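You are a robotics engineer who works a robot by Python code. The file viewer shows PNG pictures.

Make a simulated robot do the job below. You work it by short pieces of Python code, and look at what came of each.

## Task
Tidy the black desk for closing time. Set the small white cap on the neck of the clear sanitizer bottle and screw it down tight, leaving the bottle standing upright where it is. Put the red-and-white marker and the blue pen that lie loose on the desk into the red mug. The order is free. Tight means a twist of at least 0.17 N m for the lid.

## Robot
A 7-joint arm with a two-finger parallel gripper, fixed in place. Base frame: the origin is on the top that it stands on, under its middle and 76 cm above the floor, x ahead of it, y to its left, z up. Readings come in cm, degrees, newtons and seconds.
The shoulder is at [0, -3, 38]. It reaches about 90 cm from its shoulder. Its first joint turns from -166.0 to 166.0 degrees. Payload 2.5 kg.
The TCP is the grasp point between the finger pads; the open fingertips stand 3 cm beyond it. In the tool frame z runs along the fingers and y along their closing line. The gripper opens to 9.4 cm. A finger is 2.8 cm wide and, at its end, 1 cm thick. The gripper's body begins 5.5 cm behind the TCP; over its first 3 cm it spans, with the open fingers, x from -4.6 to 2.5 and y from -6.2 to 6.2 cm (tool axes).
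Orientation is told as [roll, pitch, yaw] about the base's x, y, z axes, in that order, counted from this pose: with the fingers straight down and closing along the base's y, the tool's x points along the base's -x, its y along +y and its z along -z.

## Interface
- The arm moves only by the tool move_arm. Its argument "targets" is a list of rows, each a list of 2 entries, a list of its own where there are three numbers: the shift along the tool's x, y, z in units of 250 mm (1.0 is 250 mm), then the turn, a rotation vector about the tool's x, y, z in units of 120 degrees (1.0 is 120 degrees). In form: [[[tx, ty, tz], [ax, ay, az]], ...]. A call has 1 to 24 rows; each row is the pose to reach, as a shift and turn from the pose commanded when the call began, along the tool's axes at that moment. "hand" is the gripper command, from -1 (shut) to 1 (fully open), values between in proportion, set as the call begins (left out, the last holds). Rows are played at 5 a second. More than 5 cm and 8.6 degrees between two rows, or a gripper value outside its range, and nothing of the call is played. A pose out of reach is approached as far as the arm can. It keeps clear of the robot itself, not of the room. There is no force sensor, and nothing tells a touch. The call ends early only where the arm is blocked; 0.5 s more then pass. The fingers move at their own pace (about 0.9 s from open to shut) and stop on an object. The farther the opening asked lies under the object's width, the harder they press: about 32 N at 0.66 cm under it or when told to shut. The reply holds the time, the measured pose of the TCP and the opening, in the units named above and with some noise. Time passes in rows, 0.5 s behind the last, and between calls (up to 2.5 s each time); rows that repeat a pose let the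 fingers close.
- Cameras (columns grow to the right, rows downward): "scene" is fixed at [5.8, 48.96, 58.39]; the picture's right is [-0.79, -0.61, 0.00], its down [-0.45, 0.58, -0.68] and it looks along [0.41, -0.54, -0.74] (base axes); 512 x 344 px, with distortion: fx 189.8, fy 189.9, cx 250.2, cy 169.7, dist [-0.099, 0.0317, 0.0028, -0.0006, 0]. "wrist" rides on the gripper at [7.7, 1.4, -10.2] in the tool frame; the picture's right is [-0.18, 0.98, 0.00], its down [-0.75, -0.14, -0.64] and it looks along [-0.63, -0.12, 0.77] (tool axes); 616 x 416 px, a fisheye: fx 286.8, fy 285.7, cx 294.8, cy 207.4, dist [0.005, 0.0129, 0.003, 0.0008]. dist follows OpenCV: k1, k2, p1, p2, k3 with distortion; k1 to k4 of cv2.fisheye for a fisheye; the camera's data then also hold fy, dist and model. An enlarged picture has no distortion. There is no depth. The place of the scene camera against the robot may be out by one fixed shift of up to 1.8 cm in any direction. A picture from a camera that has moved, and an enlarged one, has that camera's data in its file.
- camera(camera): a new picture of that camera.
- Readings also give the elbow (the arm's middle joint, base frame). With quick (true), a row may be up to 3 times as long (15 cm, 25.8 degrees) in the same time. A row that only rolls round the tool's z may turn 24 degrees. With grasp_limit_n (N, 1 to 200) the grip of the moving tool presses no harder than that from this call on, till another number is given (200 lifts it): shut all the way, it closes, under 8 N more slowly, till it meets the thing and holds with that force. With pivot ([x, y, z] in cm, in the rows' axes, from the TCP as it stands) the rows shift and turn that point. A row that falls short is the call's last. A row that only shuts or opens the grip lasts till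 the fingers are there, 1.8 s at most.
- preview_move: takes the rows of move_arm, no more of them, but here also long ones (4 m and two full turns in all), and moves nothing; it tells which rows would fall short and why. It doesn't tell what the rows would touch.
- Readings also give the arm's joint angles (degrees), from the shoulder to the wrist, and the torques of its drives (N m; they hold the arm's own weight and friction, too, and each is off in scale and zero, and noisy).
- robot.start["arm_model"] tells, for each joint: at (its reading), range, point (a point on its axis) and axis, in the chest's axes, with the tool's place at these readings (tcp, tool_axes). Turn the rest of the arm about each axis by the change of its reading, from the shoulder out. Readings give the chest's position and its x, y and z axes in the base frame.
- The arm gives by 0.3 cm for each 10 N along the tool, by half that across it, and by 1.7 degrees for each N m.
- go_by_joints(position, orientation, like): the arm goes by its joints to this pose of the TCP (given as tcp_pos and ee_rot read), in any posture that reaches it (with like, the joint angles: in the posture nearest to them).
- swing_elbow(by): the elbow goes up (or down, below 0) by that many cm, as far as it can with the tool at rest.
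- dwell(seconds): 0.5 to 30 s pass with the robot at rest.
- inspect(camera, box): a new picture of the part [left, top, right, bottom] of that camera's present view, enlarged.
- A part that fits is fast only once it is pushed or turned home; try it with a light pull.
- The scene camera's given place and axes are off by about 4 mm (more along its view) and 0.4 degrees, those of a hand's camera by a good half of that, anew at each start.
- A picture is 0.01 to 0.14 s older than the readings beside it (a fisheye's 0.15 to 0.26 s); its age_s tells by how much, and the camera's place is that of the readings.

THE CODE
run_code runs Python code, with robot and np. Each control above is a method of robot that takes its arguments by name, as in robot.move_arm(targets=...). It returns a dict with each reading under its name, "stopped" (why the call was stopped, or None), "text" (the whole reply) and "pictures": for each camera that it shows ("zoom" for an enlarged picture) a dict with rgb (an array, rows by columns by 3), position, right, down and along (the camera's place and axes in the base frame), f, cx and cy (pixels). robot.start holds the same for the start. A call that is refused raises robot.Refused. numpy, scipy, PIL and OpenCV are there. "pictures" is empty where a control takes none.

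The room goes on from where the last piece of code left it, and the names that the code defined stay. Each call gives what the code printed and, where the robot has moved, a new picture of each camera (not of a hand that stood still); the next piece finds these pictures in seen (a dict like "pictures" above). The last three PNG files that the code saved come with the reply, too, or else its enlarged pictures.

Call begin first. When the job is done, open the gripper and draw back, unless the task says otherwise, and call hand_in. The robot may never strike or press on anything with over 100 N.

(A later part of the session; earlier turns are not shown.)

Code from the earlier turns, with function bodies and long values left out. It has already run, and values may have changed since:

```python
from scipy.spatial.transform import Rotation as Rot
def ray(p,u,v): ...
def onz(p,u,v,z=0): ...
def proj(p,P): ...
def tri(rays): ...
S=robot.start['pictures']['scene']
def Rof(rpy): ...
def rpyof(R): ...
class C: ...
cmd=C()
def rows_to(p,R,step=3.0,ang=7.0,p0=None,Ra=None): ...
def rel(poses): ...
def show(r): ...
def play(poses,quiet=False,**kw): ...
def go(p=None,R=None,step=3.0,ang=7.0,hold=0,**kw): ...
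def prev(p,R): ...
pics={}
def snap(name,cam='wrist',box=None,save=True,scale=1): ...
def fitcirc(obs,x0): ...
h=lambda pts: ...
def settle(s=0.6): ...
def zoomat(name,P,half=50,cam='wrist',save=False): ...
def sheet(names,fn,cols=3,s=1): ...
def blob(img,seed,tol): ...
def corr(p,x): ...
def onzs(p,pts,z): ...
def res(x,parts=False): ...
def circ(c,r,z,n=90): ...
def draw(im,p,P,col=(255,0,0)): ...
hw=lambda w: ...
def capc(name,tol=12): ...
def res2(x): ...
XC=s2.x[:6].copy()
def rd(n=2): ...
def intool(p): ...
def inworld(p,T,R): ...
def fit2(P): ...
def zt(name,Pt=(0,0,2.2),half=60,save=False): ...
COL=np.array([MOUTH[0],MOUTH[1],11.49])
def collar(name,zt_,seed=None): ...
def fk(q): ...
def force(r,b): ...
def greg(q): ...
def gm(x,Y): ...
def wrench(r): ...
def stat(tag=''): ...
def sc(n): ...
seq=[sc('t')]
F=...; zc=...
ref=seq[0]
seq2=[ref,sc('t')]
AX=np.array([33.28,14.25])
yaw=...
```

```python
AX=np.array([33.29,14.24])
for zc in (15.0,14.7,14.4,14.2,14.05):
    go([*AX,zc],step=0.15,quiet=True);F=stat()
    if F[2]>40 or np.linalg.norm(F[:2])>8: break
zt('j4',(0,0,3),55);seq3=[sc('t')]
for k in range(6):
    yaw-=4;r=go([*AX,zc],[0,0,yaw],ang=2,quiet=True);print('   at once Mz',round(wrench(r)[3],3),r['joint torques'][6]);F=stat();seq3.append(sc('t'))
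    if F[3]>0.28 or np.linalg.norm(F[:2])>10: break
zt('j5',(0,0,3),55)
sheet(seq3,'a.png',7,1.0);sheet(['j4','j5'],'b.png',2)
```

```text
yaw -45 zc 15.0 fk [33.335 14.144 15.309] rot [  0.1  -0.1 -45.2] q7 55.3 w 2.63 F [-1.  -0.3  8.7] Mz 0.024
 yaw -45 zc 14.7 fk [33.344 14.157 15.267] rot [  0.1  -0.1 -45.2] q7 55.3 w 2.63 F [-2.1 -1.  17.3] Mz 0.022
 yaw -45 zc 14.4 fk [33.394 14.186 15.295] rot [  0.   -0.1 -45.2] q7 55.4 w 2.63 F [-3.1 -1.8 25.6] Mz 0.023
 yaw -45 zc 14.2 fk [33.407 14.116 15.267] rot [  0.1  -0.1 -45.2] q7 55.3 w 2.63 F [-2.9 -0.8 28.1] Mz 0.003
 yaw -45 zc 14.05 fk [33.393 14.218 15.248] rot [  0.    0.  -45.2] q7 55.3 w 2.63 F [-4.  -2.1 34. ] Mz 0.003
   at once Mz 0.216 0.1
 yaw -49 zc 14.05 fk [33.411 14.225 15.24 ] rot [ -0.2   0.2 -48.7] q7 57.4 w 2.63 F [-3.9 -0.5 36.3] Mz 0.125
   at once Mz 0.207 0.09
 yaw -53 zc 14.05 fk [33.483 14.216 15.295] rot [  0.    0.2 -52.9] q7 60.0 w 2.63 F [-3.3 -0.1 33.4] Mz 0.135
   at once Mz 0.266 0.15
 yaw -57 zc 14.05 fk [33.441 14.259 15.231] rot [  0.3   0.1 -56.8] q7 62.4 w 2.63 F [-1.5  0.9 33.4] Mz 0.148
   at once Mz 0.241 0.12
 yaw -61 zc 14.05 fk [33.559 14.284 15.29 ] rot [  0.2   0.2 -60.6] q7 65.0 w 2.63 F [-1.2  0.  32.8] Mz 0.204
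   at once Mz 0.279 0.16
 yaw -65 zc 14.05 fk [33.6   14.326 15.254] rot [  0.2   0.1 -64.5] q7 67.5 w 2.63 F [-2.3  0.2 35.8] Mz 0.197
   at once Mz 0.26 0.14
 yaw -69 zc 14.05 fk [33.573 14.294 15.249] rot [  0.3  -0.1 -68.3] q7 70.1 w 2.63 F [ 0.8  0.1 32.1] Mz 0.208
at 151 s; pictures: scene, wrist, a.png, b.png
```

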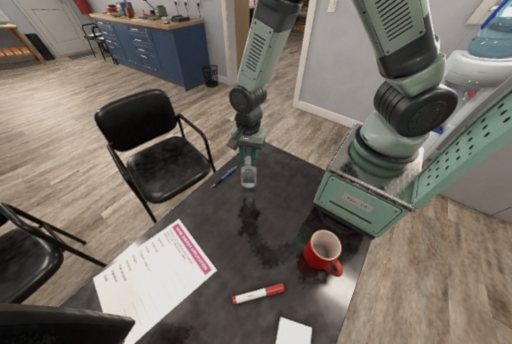

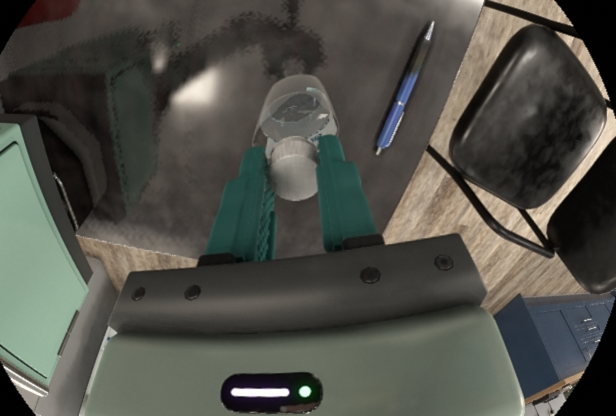

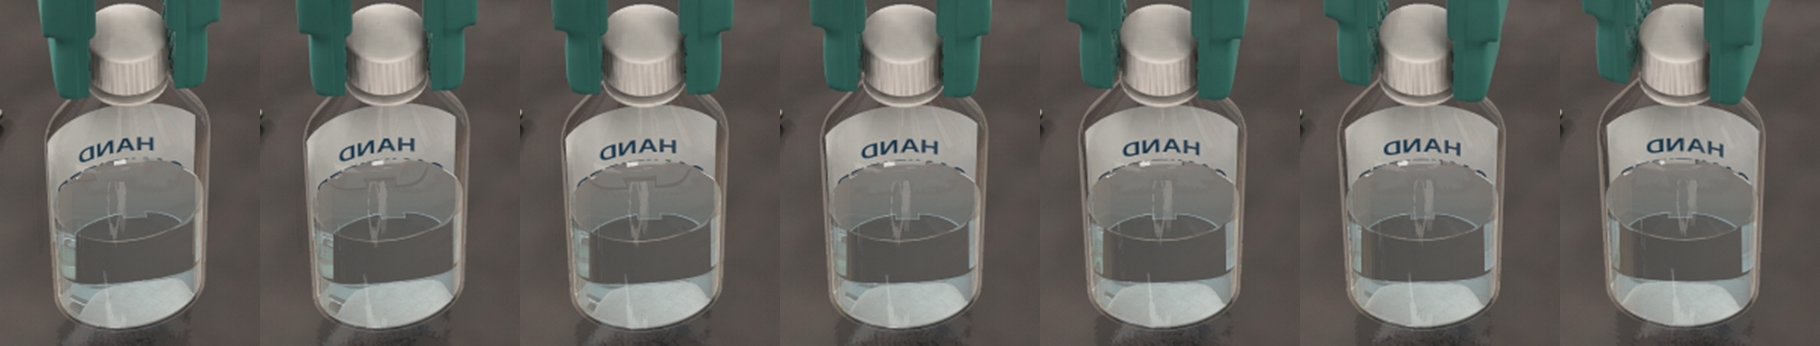

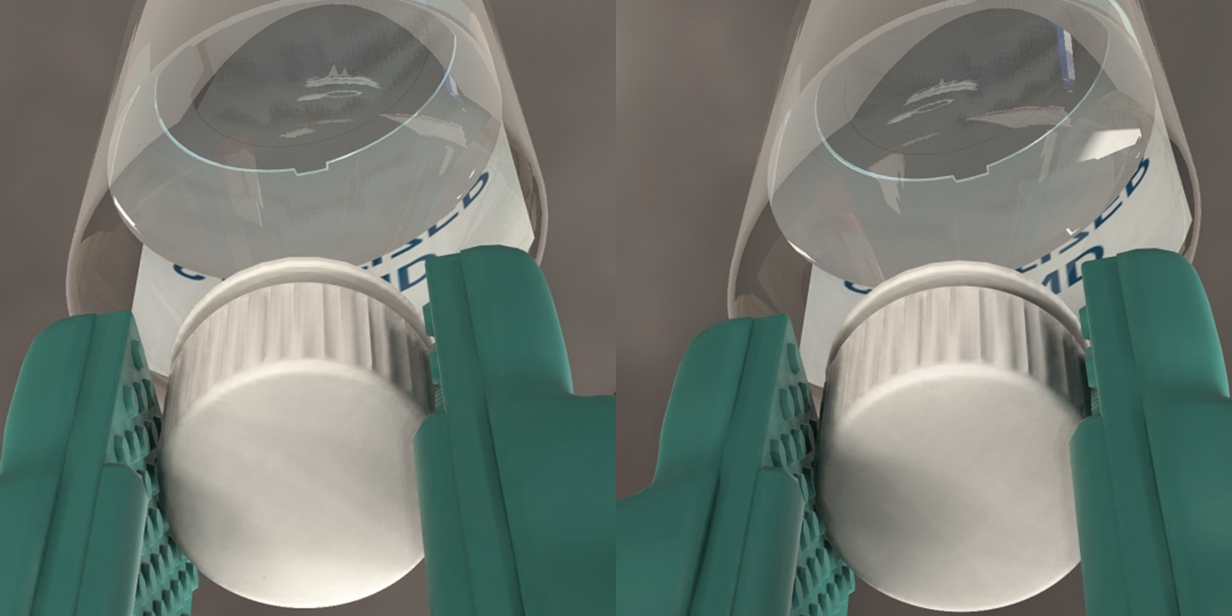

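```python
go([33.38,14.25,14.8],step=0.15,quiet=True);stat()
go([33.40,14.25,15.33],step=0.15,quiet=True);stat()
yaw+=26;go([33.38,14.28,15.33],[0,0,yaw],ang=5,quiet=True);stat()
AX=np.array([33.38,14.28]);seq4=[sc('t')];zt('j4',(0,0,3),55)
for zc in (14.8,14.3,13.95,13.75,13.6):
    go([*AX,zc],step=0.15,quiet=True);F=stat()
    if F[2]>45 or np.linalg.norm(F[:2])>10: break
zt('j5',(0,0,3),55);seq4.append(sc('t'))
for k in range(5):
    yaw-=4;r=go([*AX,zc],[0,0,yaw],ang=2,quiet=True);print('   at once Mz',round(wrench(r)[3],3),r['joint torques'][6]);F=stat();seq4.append(sc('t'))
    if F[3]>0.28 or np.linalg.norm(F[:2])>12: break
zt('j6',(0,0,3),55)
sheet(seq4,'a.png',7,1.0);sheet(['j4','j5','j6'],'b.png',3)
```

```text
yaw -69 zc 14.8 fk [33.593 14.253 15.291] rot [  0.3   0.1 -69. ] q7 70.3 w 2.63 F [ 2.   1.8 13.4] Mz -0.002
 yaw -69 zc 15.33 fk [33.422 14.268 15.275] rot [ -0.2   0.  -69. ] q7 70.6 w 2.63 F [ 0.1  0.4 -0.2] Mz -0.011
 yaw -43 zc 15.33 fk [33.471 14.252 15.291] rot [  0.    0.1 -43. ] q7 53.4 w 2.63 F [ 0.2 -0.   0.4] Mz 0.013
 yaw -43 zc 14.8 fk [33.482 14.192 15.254] rot [  0.    0.1 -43. ] q7 53.4 w 2.63 F [-1.8 -0.9 14.1] Mz -0.004
 yaw -43 zc 14.3 fk [33.499 14.205 15.291] rot [  0.1   0.1 -43. ] q7 53.3 w 2.63 F [-2.3 -0.4 27.8] Mz -0.005
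 yaw -43 zc 13.95 fk [33.474 14.2   15.249] rot [  0.    0.1 -43. ] q7 53.3 w 2.63 F [-3.5 -1.1 36.3] Mz -0.013
STOPPED t: 161.8
tcp_pos: [33.43, 14.27, 15.2]
ee_rot: [0.1, 0.1, -43.0]
width: 2.63
joint angles: [-35.1, 36.0, -9.3, 126.8, 18.1, 18.4, 53.3]
joint torques: [-0.21, -14.25, -1.2, -1.7, 0.0, -0.04, -0.06]
elbow: [20.33, 10.69, 65.09]
joints allow a turn about the tool's z of: [160.0, -310.0]
chest position: [-0.07, 0.0, 38.05]
chest axes: [[1.0, 0.0, 0.0], [0.0, 1.0, 0.0], [0.0, 0.0, 1.0]]
stopped in row 2: the arm was blocked; the commanded pose is now the measured one
Traceback (most recent call last):
  File "code30", line 6, in <module>
    go([*AX,zc],step=0.15,quiet=True);F=stat()
    ~~^^^^^^^^^^^^^^^^^^^^^^^^^^^^^^^
  File "code3", line 31, in go
    return play(ps,**kw)
  File "code3", line 24, in play
    print('STOPPED',r['text']); cmd.p=np.array(r['tcp_pos']);cmd.R=Rof(r['ee_rot']); raise RuntimeError('stopped')
                                                                                     ^^^^^^^^^^^^^^^^^^^^^^^^^^^^^
RuntimeError: stopped
at 162 s; pictures: scene, wrist, 355_zoom.png, 357_zoom.png
```

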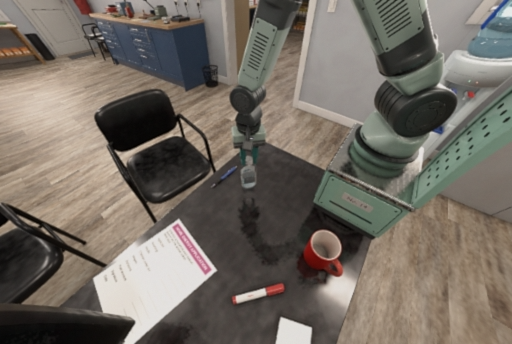

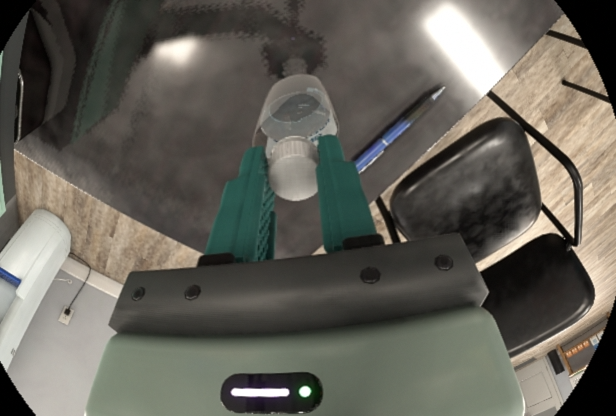

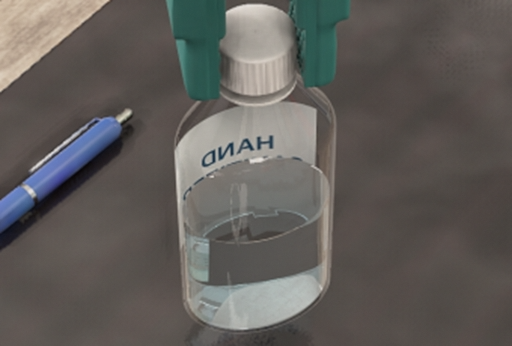

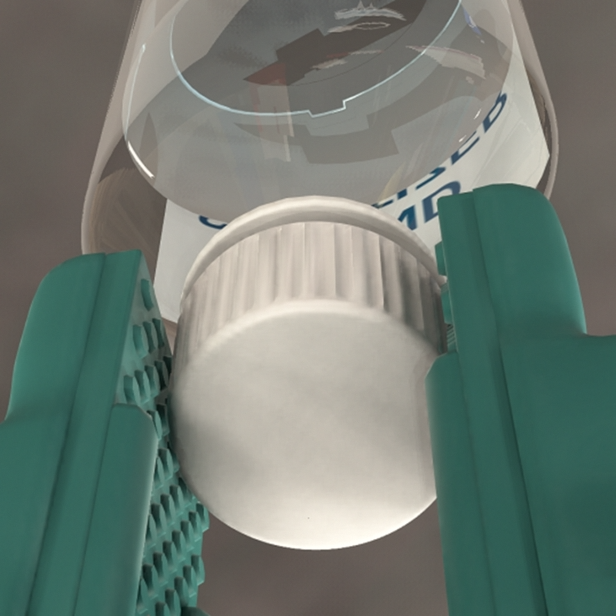

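```python
cmd.p=np.array([33.42,14.25,15.25]);cmd.R=Rof([0.05,0.05,-43]);yaw=-43
AX=np.array([33.36,14.26]);seq4=[sc('t')]
for zc in (14.6,14.1,13.95):
    go([*AX,zc],[0,0,yaw],step=0.15,quiet=True);F=stat()
zt('j5',(0,0,3),55);seq4.append(sc('t'))
for k in range(3):
    yaw-=8;r=go([*AX,zc],[0,0,yaw],ang=4,quiet=True);print('   at once Mz',round(wrench(r)[3],3),r['joint torques'][6]);F=stat();seq4.append(sc('t'))
    if F[3]>0.28 or np.linalg.norm(F[:2])>12: break
stat();stat()
zt('j6',(0,0,3),55)
sheet(seq4,'a.png',5,1.3);sheet(['j5','j6'],'b.png',2)
```

```text
yaw -43 zc 14.6 fk [33.452 14.224 15.237] rot [  0.1   0.  -43. ] q7 53.5 w 2.63 F [-1.  -1.  20.9] Mz -0.036
 yaw -43 zc 14.1 fk [33.519 14.312 15.272] rot [  0.1   0.1 -43. ] q7 53.3 w 2.63 F [-3.7 -1.2 35.1] Mz -0.008
STOPPED t: 165.7
tcp_pos: [33.52, 14.28, 15.34]
ee_rot: [0.1, 0.1, -43.0]
width: 2.63
joint angles: [-35.1, 36.1, -9.4, 126.7, 18.1, 18.4, 53.3]
joint torques: [0.55, -13.65, -0.78, -1.47, 0.09, -0.15, -0.13]
elbow: [20.37, 10.71, 65.42]
joints allow a turn about the tool's z of: [160.0, -310.0]
chest position: [-0.07, 0.0, 38.05]
chest axes: [[1.0, 0.0, 0.0001], [0.0, 1.0, 0.0], [-0.0001, 0.0, 1.0]]
stopped in row 2: the arm was blocked; the commanded pose is now the measured one
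Traceback (most recent call last):
  File "code31", line 4, in <module>
    go([*AX,zc],[0,0,yaw],step=0.15,quiet=True);F=stat()
    ~~^^^^^^^^^^^^^^^^^^^^^^^^^^^^^^^^^^^^^^^^^
  File "code3", line 31, in go
    return play(ps,**kw)
  File "code3", line 24, in play
    print('STOPPED',r['text']); cmd.p=np.array(r['tcp_pos']);cmd.R=Rof(r['ee_rot']); raise RuntimeError('stopped')
                                                                                     ^^^^^^^^^^^^^^^^^^^^^^^^^^^^^
RuntimeError: stopped
at 166 s; pictures: scene, wrist, 367_zoom.png
```

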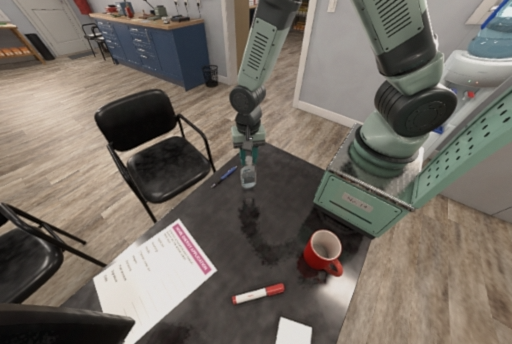

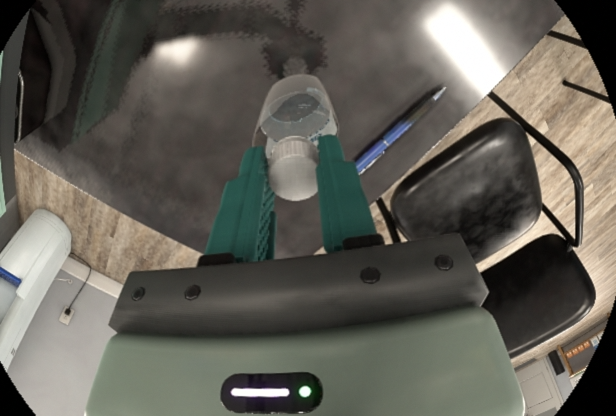

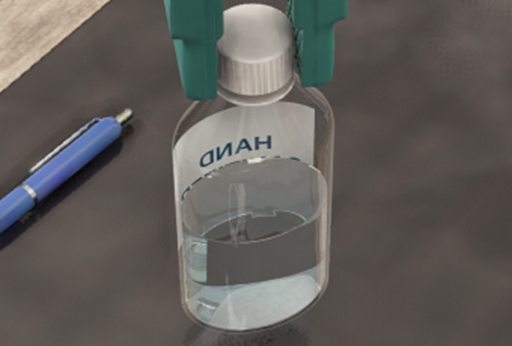

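```python
cmd.p=np.array([33.47,14.26,15.29]);cmd.R=Rof([0.05,0.05,-43]);yaw=-43
r=rd(1);print(fk(r['joint angles'])[0],wrench(r))
AX=np.array([33.38,14.26]);seq4=[sc('t')]
for zc in (14.7,14.35,14.2,14.12,14.05):
    go([*AX,zc],[0,0,yaw],step=0.15,quiet=True);F=stat()
    if F[2]>32: break
zt('j5',(0,0,3),55);seq4.append(sc('t'))
for k in range(2):
    yaw-=12;r=go([*AX,zc],[0,0,yaw],ang=6,quiet=True);print('   at once Mz',round(wrench(r)[3],3),r['joint torques'][6]);F=stat();stat();seq4.append(sc('t'))
    if F[3]>0.28 or np.linalg.norm(F[:2])>12: break
zt('j6',(0,0,3),55)
sheet(seq4,'a.png',4,1.5);sheet(['j5','j6'],'b.png',2)
```

```text
[33.557 14.246 15.278] [-0.38   0.389  4.205 -0.005]
 yaw -43 zc 14.7 fk [33.552 14.33  15.272] rot [  0.2   0.1 -43.1] q7 53.2 w 2.63 F [-1.1  0.4 20. ] Mz 0.04
 yaw -43 zc 14.35 fk [33.599 14.277 15.235] rot [  0.1   0.1 -43.1] q7 53.2 w 2.63 F [-3.  -0.4 32.1] Mz -0.021
   at once Mz 0.205 0.09
 yaw -55 zc 14.35 fk [33.695 14.282 15.272] rot [  0.3  -0.1 -54.7] q7 60.6 w 2.63 F [-0.   0.2 30.6] Mz 0.207
 yaw -55 zc 14.35 fk [33.694 14.293 15.272] rot [  0.3  -0.2 -54.7] q7 60.7 w 2.63 F [-0.1  0.3 30.1] Mz 0.145
   at once Mz 0.231 0.11
 yaw -67 zc 14.35 fk [33.739 14.305 15.248] rot [  0.2  -0.1 -66.9] q7 68.9 w 2.63 F [ 0.4 -2.  30.4] Mz 0.184
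 yaw -67 zc 14.35 fk [33.739 14.305 15.248] rot [  0.2  -0.2 -67. ] q7 69.0 w 2.63 F [ 0.3 -1.9 30.3] Mz 0.125
at 173 s; pictures: scene, wrist, a.png, b.png
```

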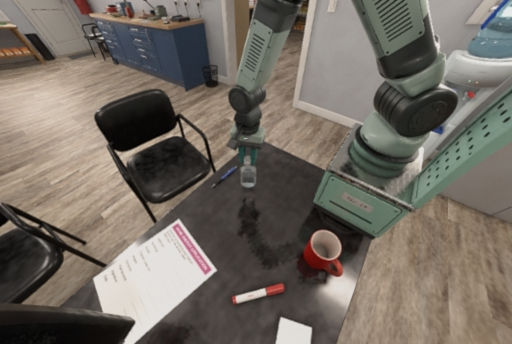

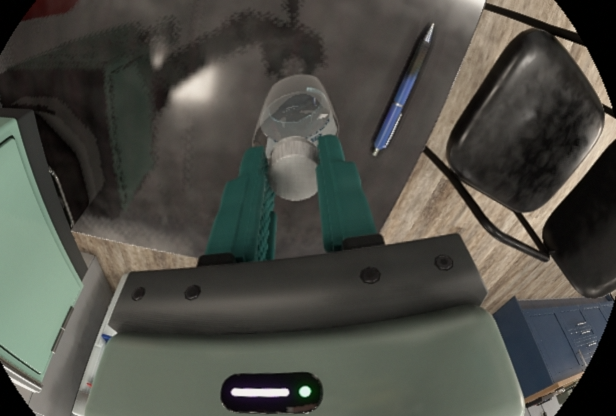

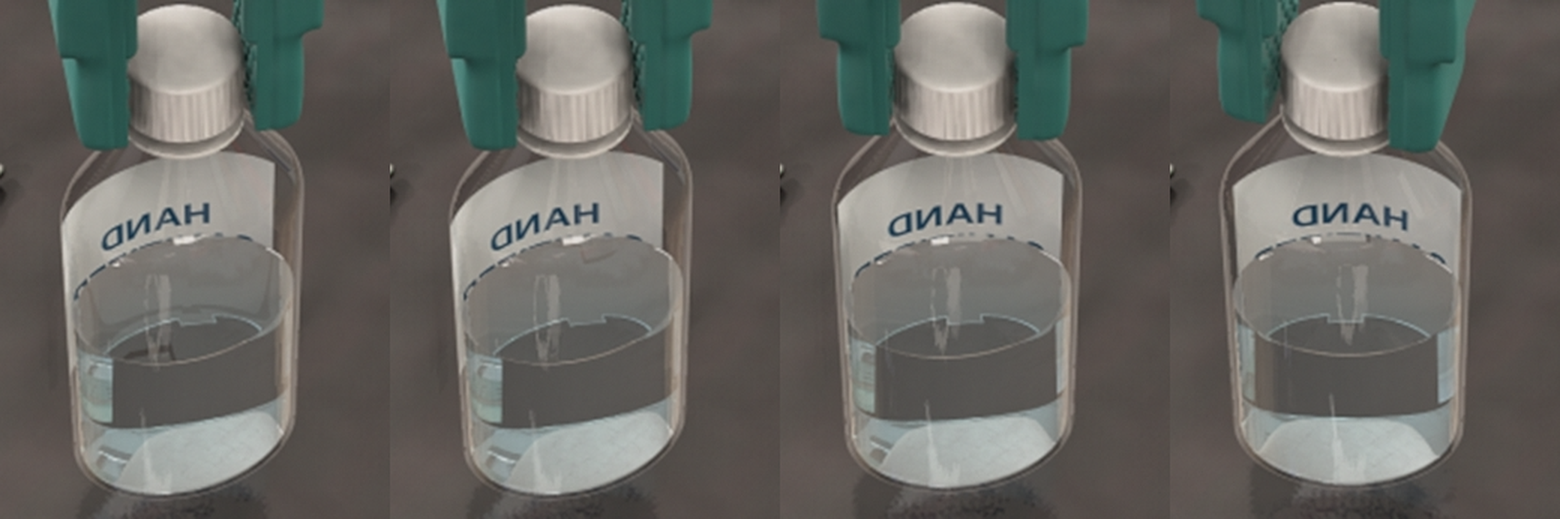

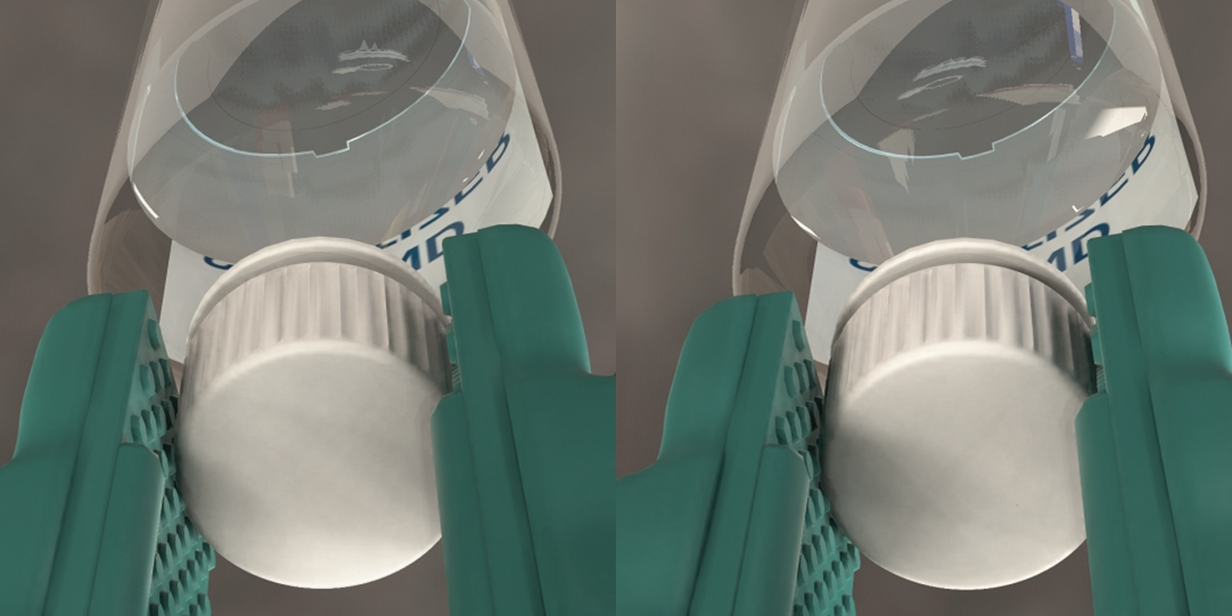

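```python
go([33.45,14.26,14.9],step=0.15,quiet=True);stat()
go([33.45,14.26,15.42],step=0.15,quiet=True);stat()
go([33.42,14.26,15.6],step=0.15,quiet=True);stat();a=sc('t')
yaw+=20;go([33.32,14.33,15.6],[0,0,yaw],ang=5,quiet=True);stat();a2=sc('t')
for zc in (15.5,15.42,15.35,15.28):
    go([33.32,14.33,zc],quiet=True);F=stat()
    if F[2]>1.5: break
sheet([ref,a,a2,sc('t')],'a.png',4,1.5)
```

```text
yaw -67 zc 14.9 fk [33.726 14.367 15.28 ] rot [  0.2  -0.2 -67.2] q7 69.0 w 2.63 F [ 2.1 -0.8 13.8] Mz 0.024
 yaw -67 zc 15.42 fk [33.466 14.341 15.321] rot [ -0.3   0.  -67.1] q7 69.0 w 2.63 F [ 0.3  0.3 -3. ] Mz -0.006
 yaw -67 zc 15.6 fk [33.444 14.198 15.549] rot [ -0.3   0.  -67.1] q7 69.0 w 2.63 F [-0.1 -0.1 -1.7] Mz -0.013
 yaw -47 zc 15.6 fk [33.422 14.366 15.471] rot [ -0.1   0.  -46.9] q7 55.8 w 2.63 F [-0.1  0.  -1.2] Mz 0.022
 yaw -47 zc 15.5 fk [33.384 14.344 15.335] rot [ -0.1   0.  -46.9] q7 55.8 w 2.63 F [ 0.2 -0.1 -1.5] Mz 0.021
 yaw -47 zc 15.42 fk [33.387 14.325 15.27 ] rot [ -0.1   0.  -46.9] q7 55.7 w 2.63 F [ 0.  -0.1 -1.2] Mz -0.016
 yaw -47 zc 15.35 fk [33.387 14.325 15.27 ] rot [ -0.1   0.  -46.9] q7 55.7 w 2.63 F [-0.1 -0.2 -0.1] Mz -0.023
 yaw -47 zc 15.28 fk [33.387 14.325 15.27 ] rot [ -0.1   0.  -46.9] q7 55.7 w 2.63 F [-0.2 -0.3  0.4] Mz -0.016
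at 183 s; pictures: scene, wrist, a.png
```

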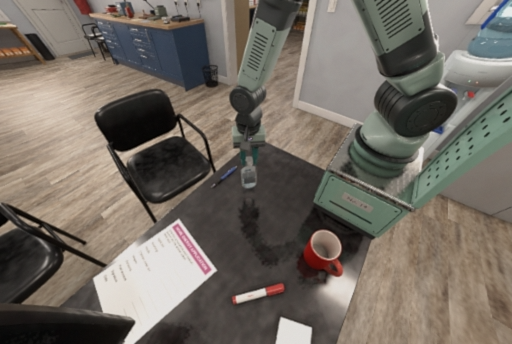

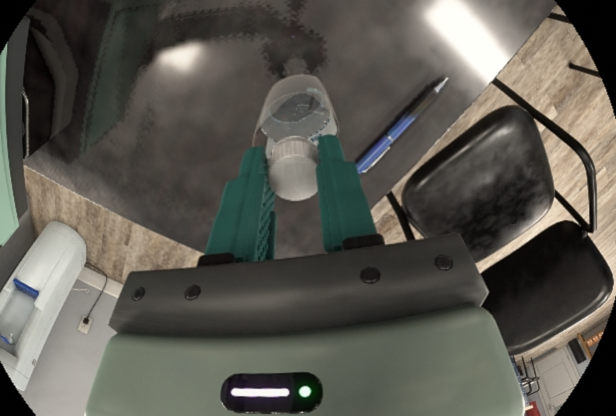

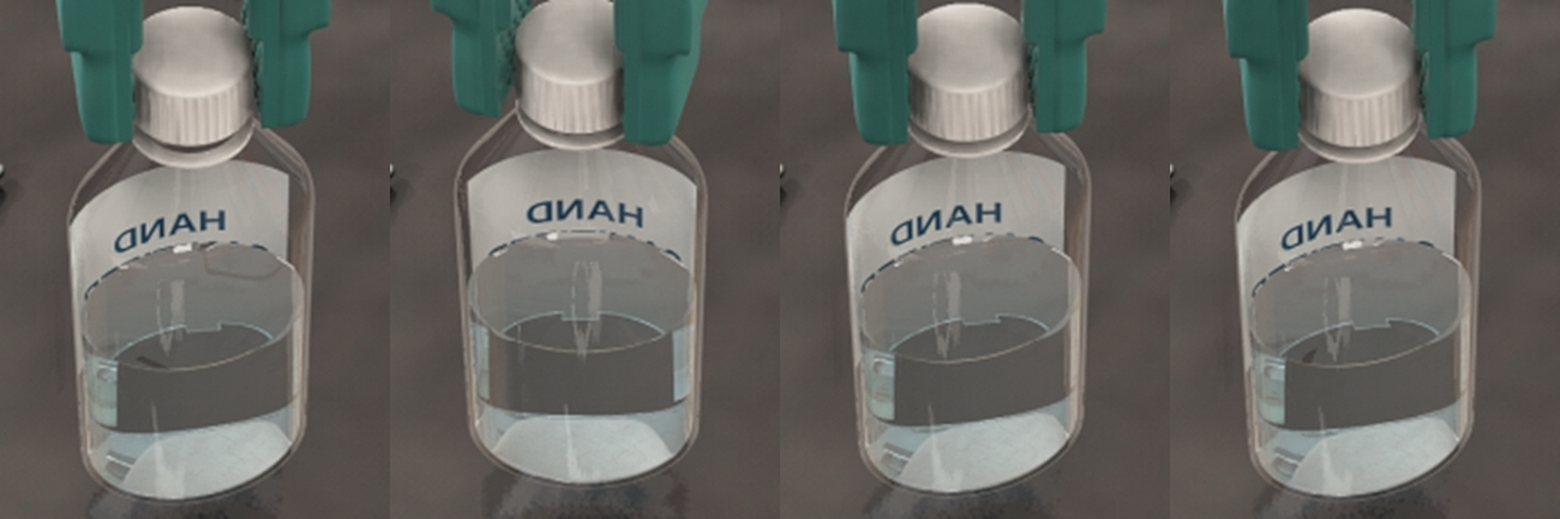

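```python
go(hand=hw(3.4),hold=3,quiet=True);go(hand=hw(6),hold=3,quiet=True)
go([33.32,14.33,21],step=2,quiet=True);stat()
E=[]
def err():
    r=settle();E.append(np.r_[np.array(r['tcp_pos'])-cmd.p,np.degrees(Rot.from_matrix(Rof(r['ee_rot'])@cmd.R.T).as_rotvec())]);return r
err()
go([44,16,20],[0,0,0],quiet=True);err();snap('p0',save=False);pics['p0']['rd']=cmd.last;zoomat('p0z',[44.2,17.4,.5],85)
go([44.2,20,17],[0,0,80],quiet=True);err();zoomat('p1z',[44.2,17.4,.5],85)
print(np.array(E));zoomat('s1',COL+[0.8,-1.5,-5],28,'scene')
sheet(['p0z','p1z','s1'],'a.png',3)
```

```text
yaw -47 zc 21.0 fk [33.421 14.3   21.117] rot [ -0.1   0.  -46.9] q7 59.3 w 6.05 F [-0.3  0.   0.9] Mz 0.006
[[ 0.2   -0.06   0.04  -0.068  0.073  0.1  ]
 [ 0.12   0.    -0.08  -0.1   -0.     0.1  ]
 [ 0.08  -0.15  -0.14  -0.    -0.     0.   ]]
at 193 s; pictures: scene, wrist, a.png
```

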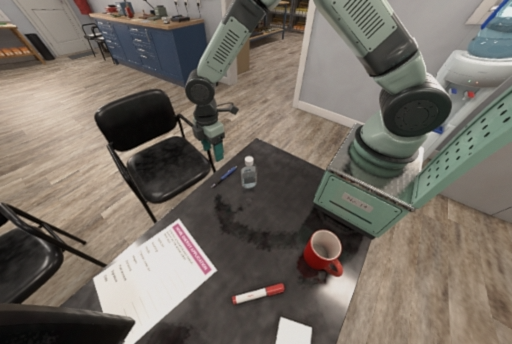

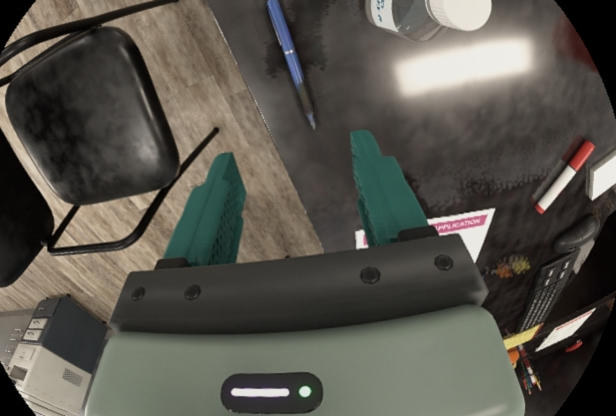

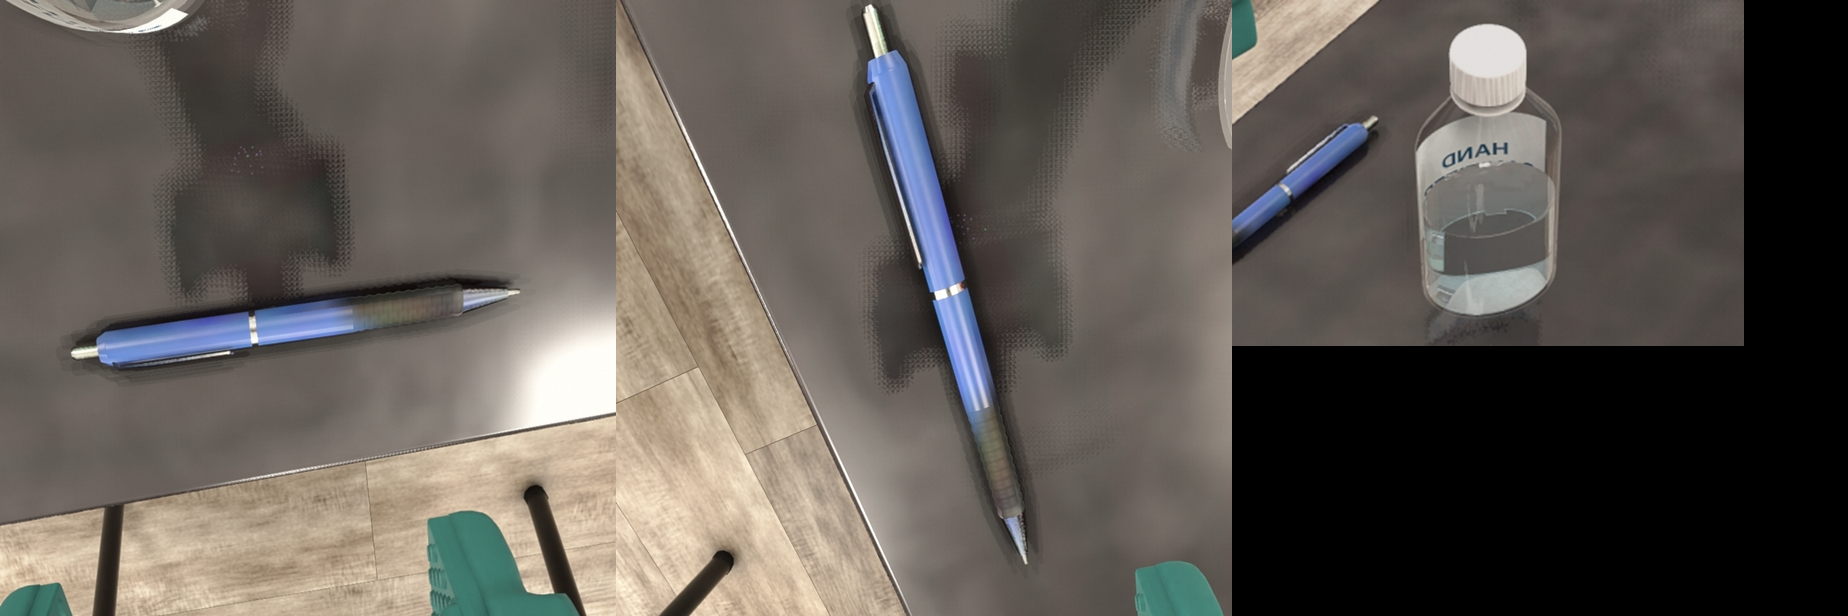

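```python
def cw(n):
    q=corr(pics[n],XC);q['position']=q['position']+[0,0,0.2];return q
a,b_=cw('p0z'),cw('p1z')
for nm,u1,u2 in (('button',(71,354),(870-616,5)),('ring',(254,327),(949-616,292)),('tip',(520,292),(1025-616,563))):
    print(nm,tri([ray(a,*u1),ray(b_,*u2)]),onz(a,*u1,.55),onz(b_,*u2,.55))
print('dia',np.linalg.norm(onz(a,300,303,.55)-onz(a,304,338,.55)))
cmd.p=cmd.p+[0.12,-0.05,-0.03]
def Rins(az,tilt):
    # tool leans by tilt from straight down toward azimuth az; camera on the upper side
    return Rot.from_euler('z',az,degrees=True).as_matrix()@Rot.from_euler('y',-tilt,degrees=True).as_matrix()@Rof([0,0,180])@np.eye(3)
for az in (180,150,210,120):
    R=Rins(az,80);print(az,R[:,2],R[:,0],rpyof(R))
```

```text
button (array([42.895,  9.969,  0.111]), [0.05444242396117646, 0.0544424239611781]) [42.831 10.115  0.55 ] [42.831  9.964  0.55 ]
ring (array([43.241, 16.062, -0.012]), [0.00041750559107644146, 0.000417505591079109]) [43.106 16.087  0.55 ] [43.199 15.979  0.55 ]
tip (array([43.713, 24.476,  0.092]), [0.01430786994260328, 0.014307869942596004]) [43.607 24.377  0.55 ] [43.66  24.257  0.55 ]
dia 1.0292827474920478
180 [-0.985  0.    -0.174] [-0.174  0.     0.985] [-0. 80. -0.]
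150 [-0.853  0.492 -0.174] [-0.15   0.087  0.985] [ -0.  80. -30.]
210 [-0.853 -0.492 -0.174] [-0.15  -0.087  0.985] [-0. 80. 30.]
120 [-0.492  0.853 -0.174] [-0.087  0.15   0.985] [ -0.  80. -60.]
at 193 s; pictures: none, as the robot has not moved
```

```python
PB=np.array([42.83,10.05,.52]);PT=np.array([43.63,24.3,.52]);pd=(PT-PB)/np.linalg.norm(PT-PB);py=np.degrees(np.arctan2(pd[1],pd[0]))
G=PB+pd*3.6
go([G[0]+0.5,G[1],17],[0,0,py],quiet=True,hand=hw(3.6))
go([G[0],G[1],9],step=2,quiet=True);stat()
go([G[0],G[1],4.8],step=1.5,quiet=True);show(settle())
p=zt('p2',(0,0,4),90);im=p['rgb'].copy();draw(im,intool(p),[[x,0,4.8-.52] for x in np.linspace(-8,3.6,40)]);
zoomat('s1',G+[0.8,-1.5,6],50,'scene');sheet([im,'s1'],'a.png',2,1.4)
for az in (180,150,210): prev([3,24,16],Rins(az,80))
```

```text
yaw -47 zc 9.0 fk [43.022 13.755  8.891] rot [ 0.2  0.2 86.8] q7 -43.8 w 3.63 F [ 0.5  0.1 -0.6] Mz 0.003
t 197.9 tcp [42.99, 13.75, 4.62] rot [0.2, 0.2, 86.8] w 3.63 | cmd [43.032 13.644  4.8  ] [ 0.     0.    86.787] | q [-13.3, 57.7, 10.4, 104.8, -26.5, 20.1, -42.7] tq [-0.1, -19.53, 1.46, -2.08, 0.07, 0.02, -0.12] stopped None
every row is in reach
every row is in reach
every row is in reach
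at 198 s; pictures: scene, wrist, a.png
```

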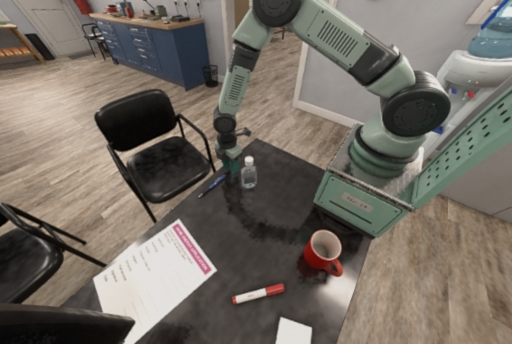

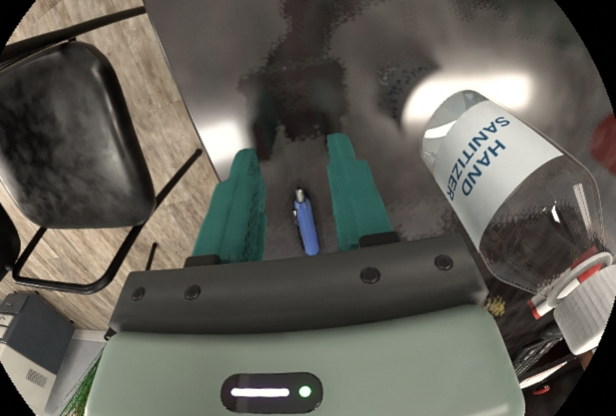

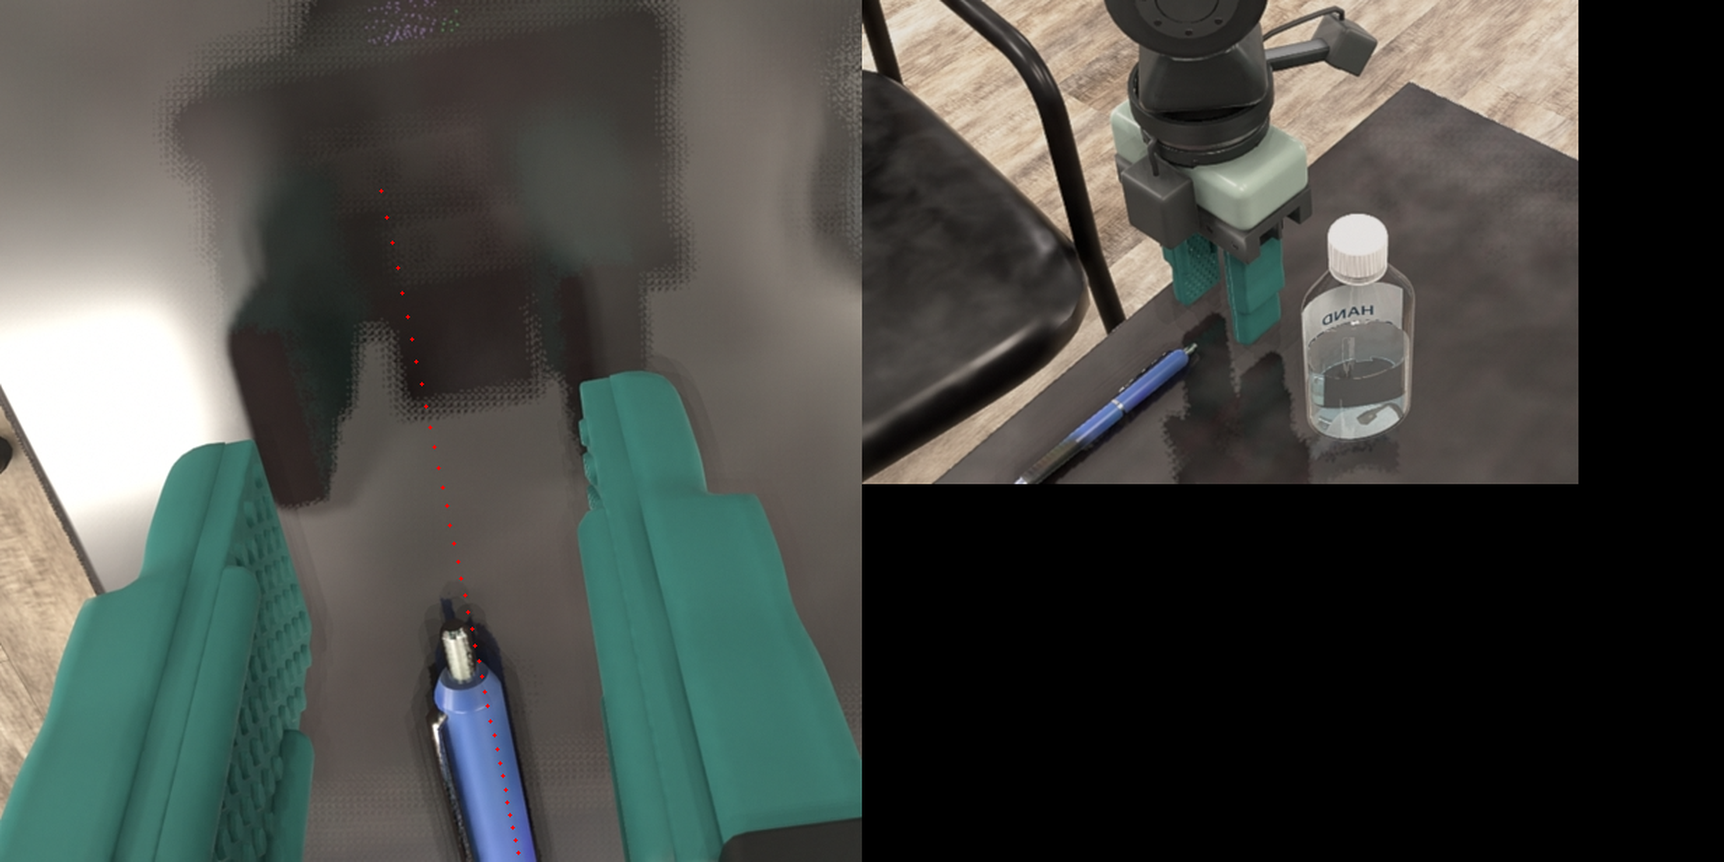

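```python
go([G[0]+0.5,G[1]+2,17],step=2,quiet=True)
go([43.5,25,17],quiet=True);settle(1.0);snap('p3',save=False);zoomat('p3z',[43.6,24.5,.5],90)
s_now=snap('sn','scene',save=False)
d=np.abs(s_now['rgb'].astype(int)-S['rgb'].astype(int)).max(2)
sheet([S['rgb'][130:,80:380],s_now['rgb'][130:,80:380]],'b.png',2,3)
sheet(['p3z'],'a.png',1,1.5)
```

```text
at 202 s; pictures: scene, wrist, b.png, a.png
```

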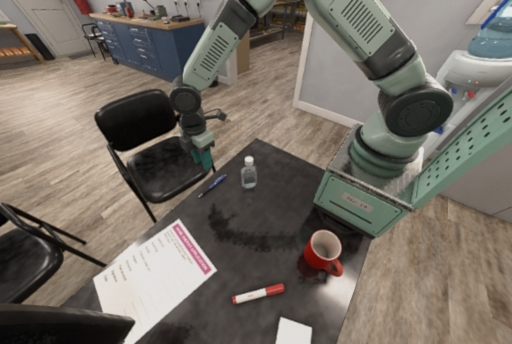

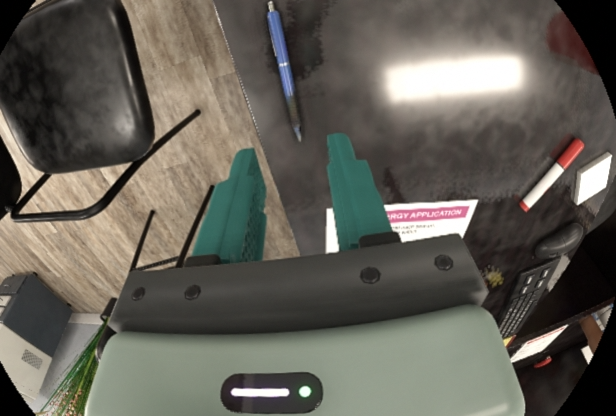

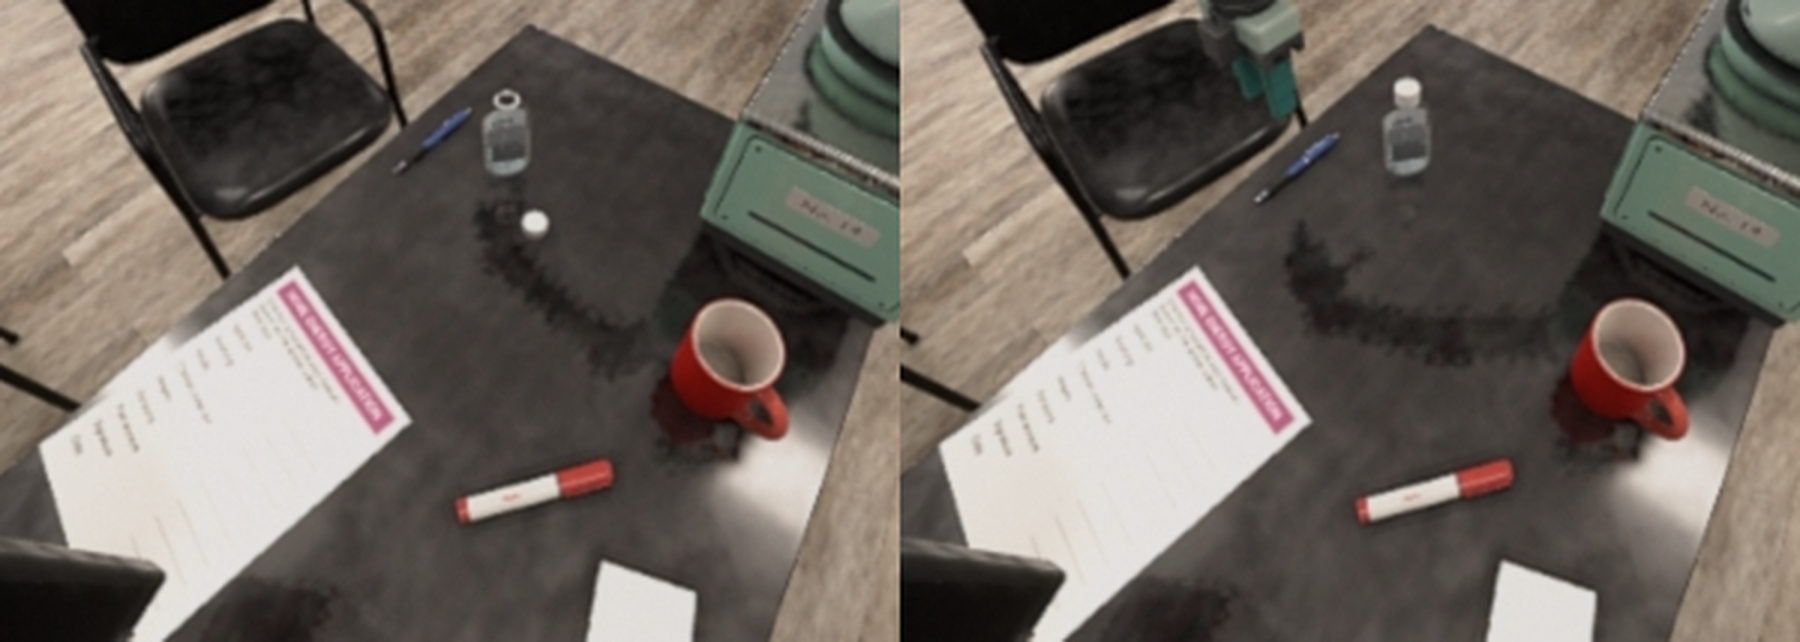

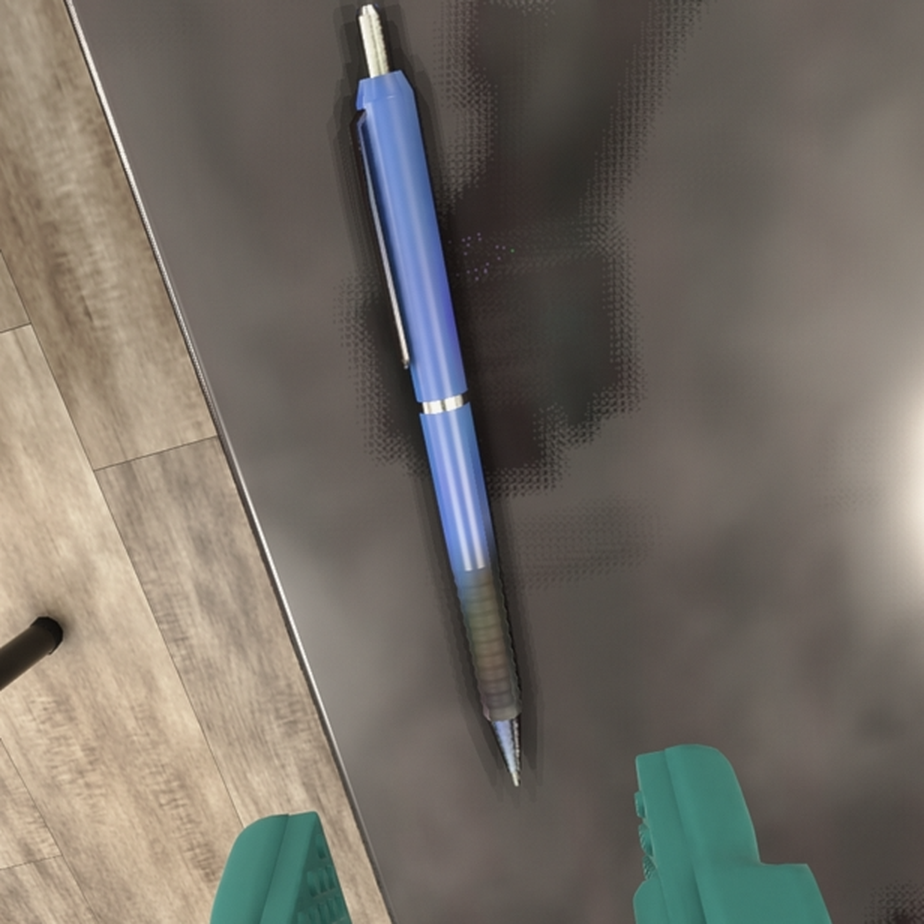

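```python
a=cw('p3z');PB=onz(a,369/1.5,5/1.5,.52);PT=onz(a,517/1.5,785/1.5,.52);print(PB,PT,np.linalg.norm(PT-PB))
pd=(PT-PB)/np.linalg.norm(PT-PB);py=np.degrees(np.arctan2(pd[1],pd[0]));G=PB+pd*3.6
go([G[0],G[1],9],[0,0,py],step=2,quiet=True)
go([G[0],G[1],4.8],step=1.5,quiet=True);show(settle())
p=zt('p2',(0,0,4),90);im=p['rgb'].copy();draw(im,intool(p),[[x,0,4.8-.52] for x in np.linspace(-8,3.6,40)]);
zoomat('s1',G+[0.8,-1.5,6],50,'scene');sheet([im,'s1'],'a.png',2,1.4)
```

```text
[43.189 16.175  0.52 ] [43.983 30.367  0.52 ] 14.214338195253669
t 204.9 tcp [43.3, 19.81, 4.71] rot [0.2, 0.2, 86.7] w 3.63 | cmd [43.39  19.769  4.8  ] [ 0.     0.    86.796] | q [-19.0, 59.7, 12.0, 98.6, -25.6, 24.7, -38.0] tq [-0.02, -20.3, 1.71, -2.55, 0.06, 0.02, -0.12] stopped None
at 205 s; pictures: scene, wrist, a.png
```

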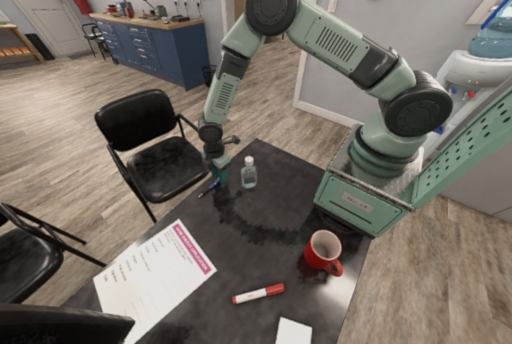

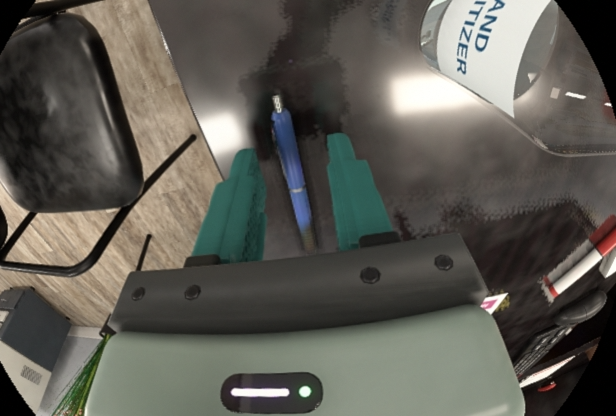

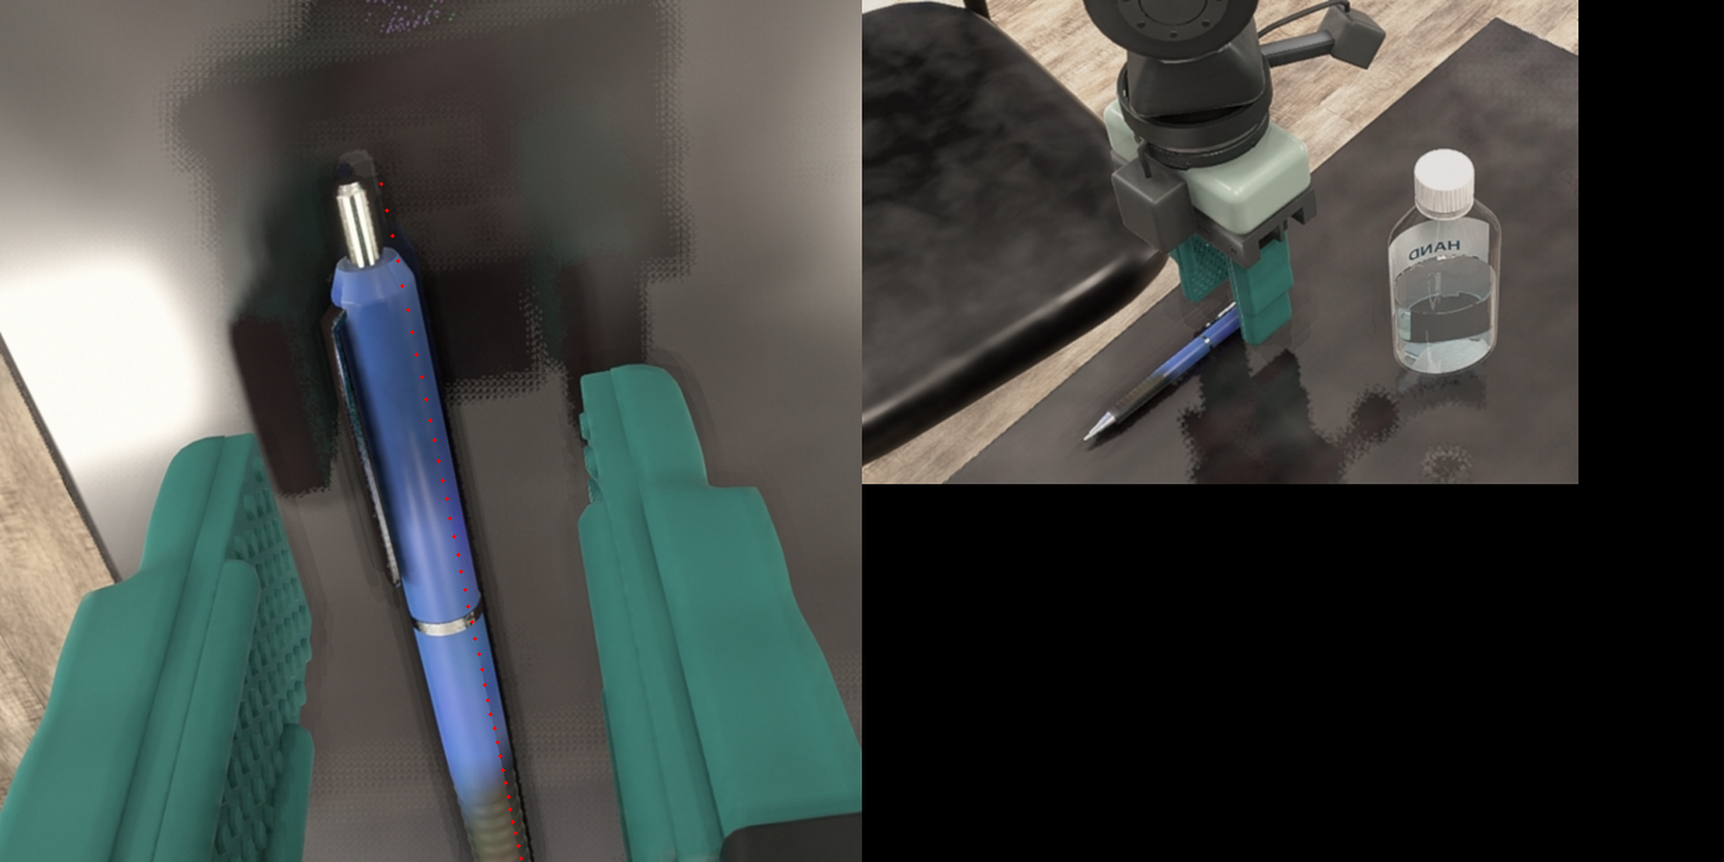

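```python
def descend(zs):
    b0=wrench(rd(2))
    for z in zs:
        go([cmd.p[0],cmd.p[1],z],quiet=True);r=rd(1);F=wrench(r)-b0;print(z,r['tcp_pos'],F)
        if F[2]>1.2: return z+F[2]*0.03
    return z
go(cmd.p+cmd.R@[0,-0.36,1.0],quiet=True)
z0=descend([3.45,3.3,3.2,3.1]);go([cmd.p[0],cmd.p[1],z0+0.07],quiet=True)
go(hand=-1,grasp_limit_n=15,hold=8);zt('p4',(0,0,3),90)
go(cmd.p+[0,0,3],step=1,quiet=True);show(settle());zt('p5',(0,0,3),90)
zoomat('s1',G+[0.8,1,4],50,'scene');sheet(['p4','p5','s1'],'a.png',3)
```

```text
3.45 [43.66 19.75  3.37] [-0.288 -0.074  0.27  -0.018]
3.3 [43.55 19.79  3.21] [-0.164 -0.086  0.22   0.018]
3.2 [43.67 19.89  3.1 ] [-0.016  0.096 -0.134  0.001]
3.1 [43.58 19.8   3.  ] [-0.124 -0.02   0.59  -0.007]
t 214.4 tcp [43.64, 19.8, 3.11] rot [0.2, 0.2, 86.7] w 1.12 | cmd [43.749 19.749  3.17 ] [ 0.     0.    86.796] | q [-19.2, 61.9, 11.5, 96.9, -25.9, 24.0, -38.1] tq [-0.15, -20.31, 1.62, -2.54, 0.04, 0.0, -0.11] stopped None
t 216.0 tcp [43.67, 19.72, 6.11] rot [0.2, 0.2, 86.7] w 1.11 | cmd [43.749 19.749  6.17 ] [ 0.     0.    86.796] | q [-18.2, 58.0, 12.7, 99.0, -25.3, 26.2, -38.6] tq [-0.18, -19.81, 1.66, -2.87, 0.04, -0.01, -0.13] stopped None
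at 216 s; pictures: scene, wrist, a.png
```

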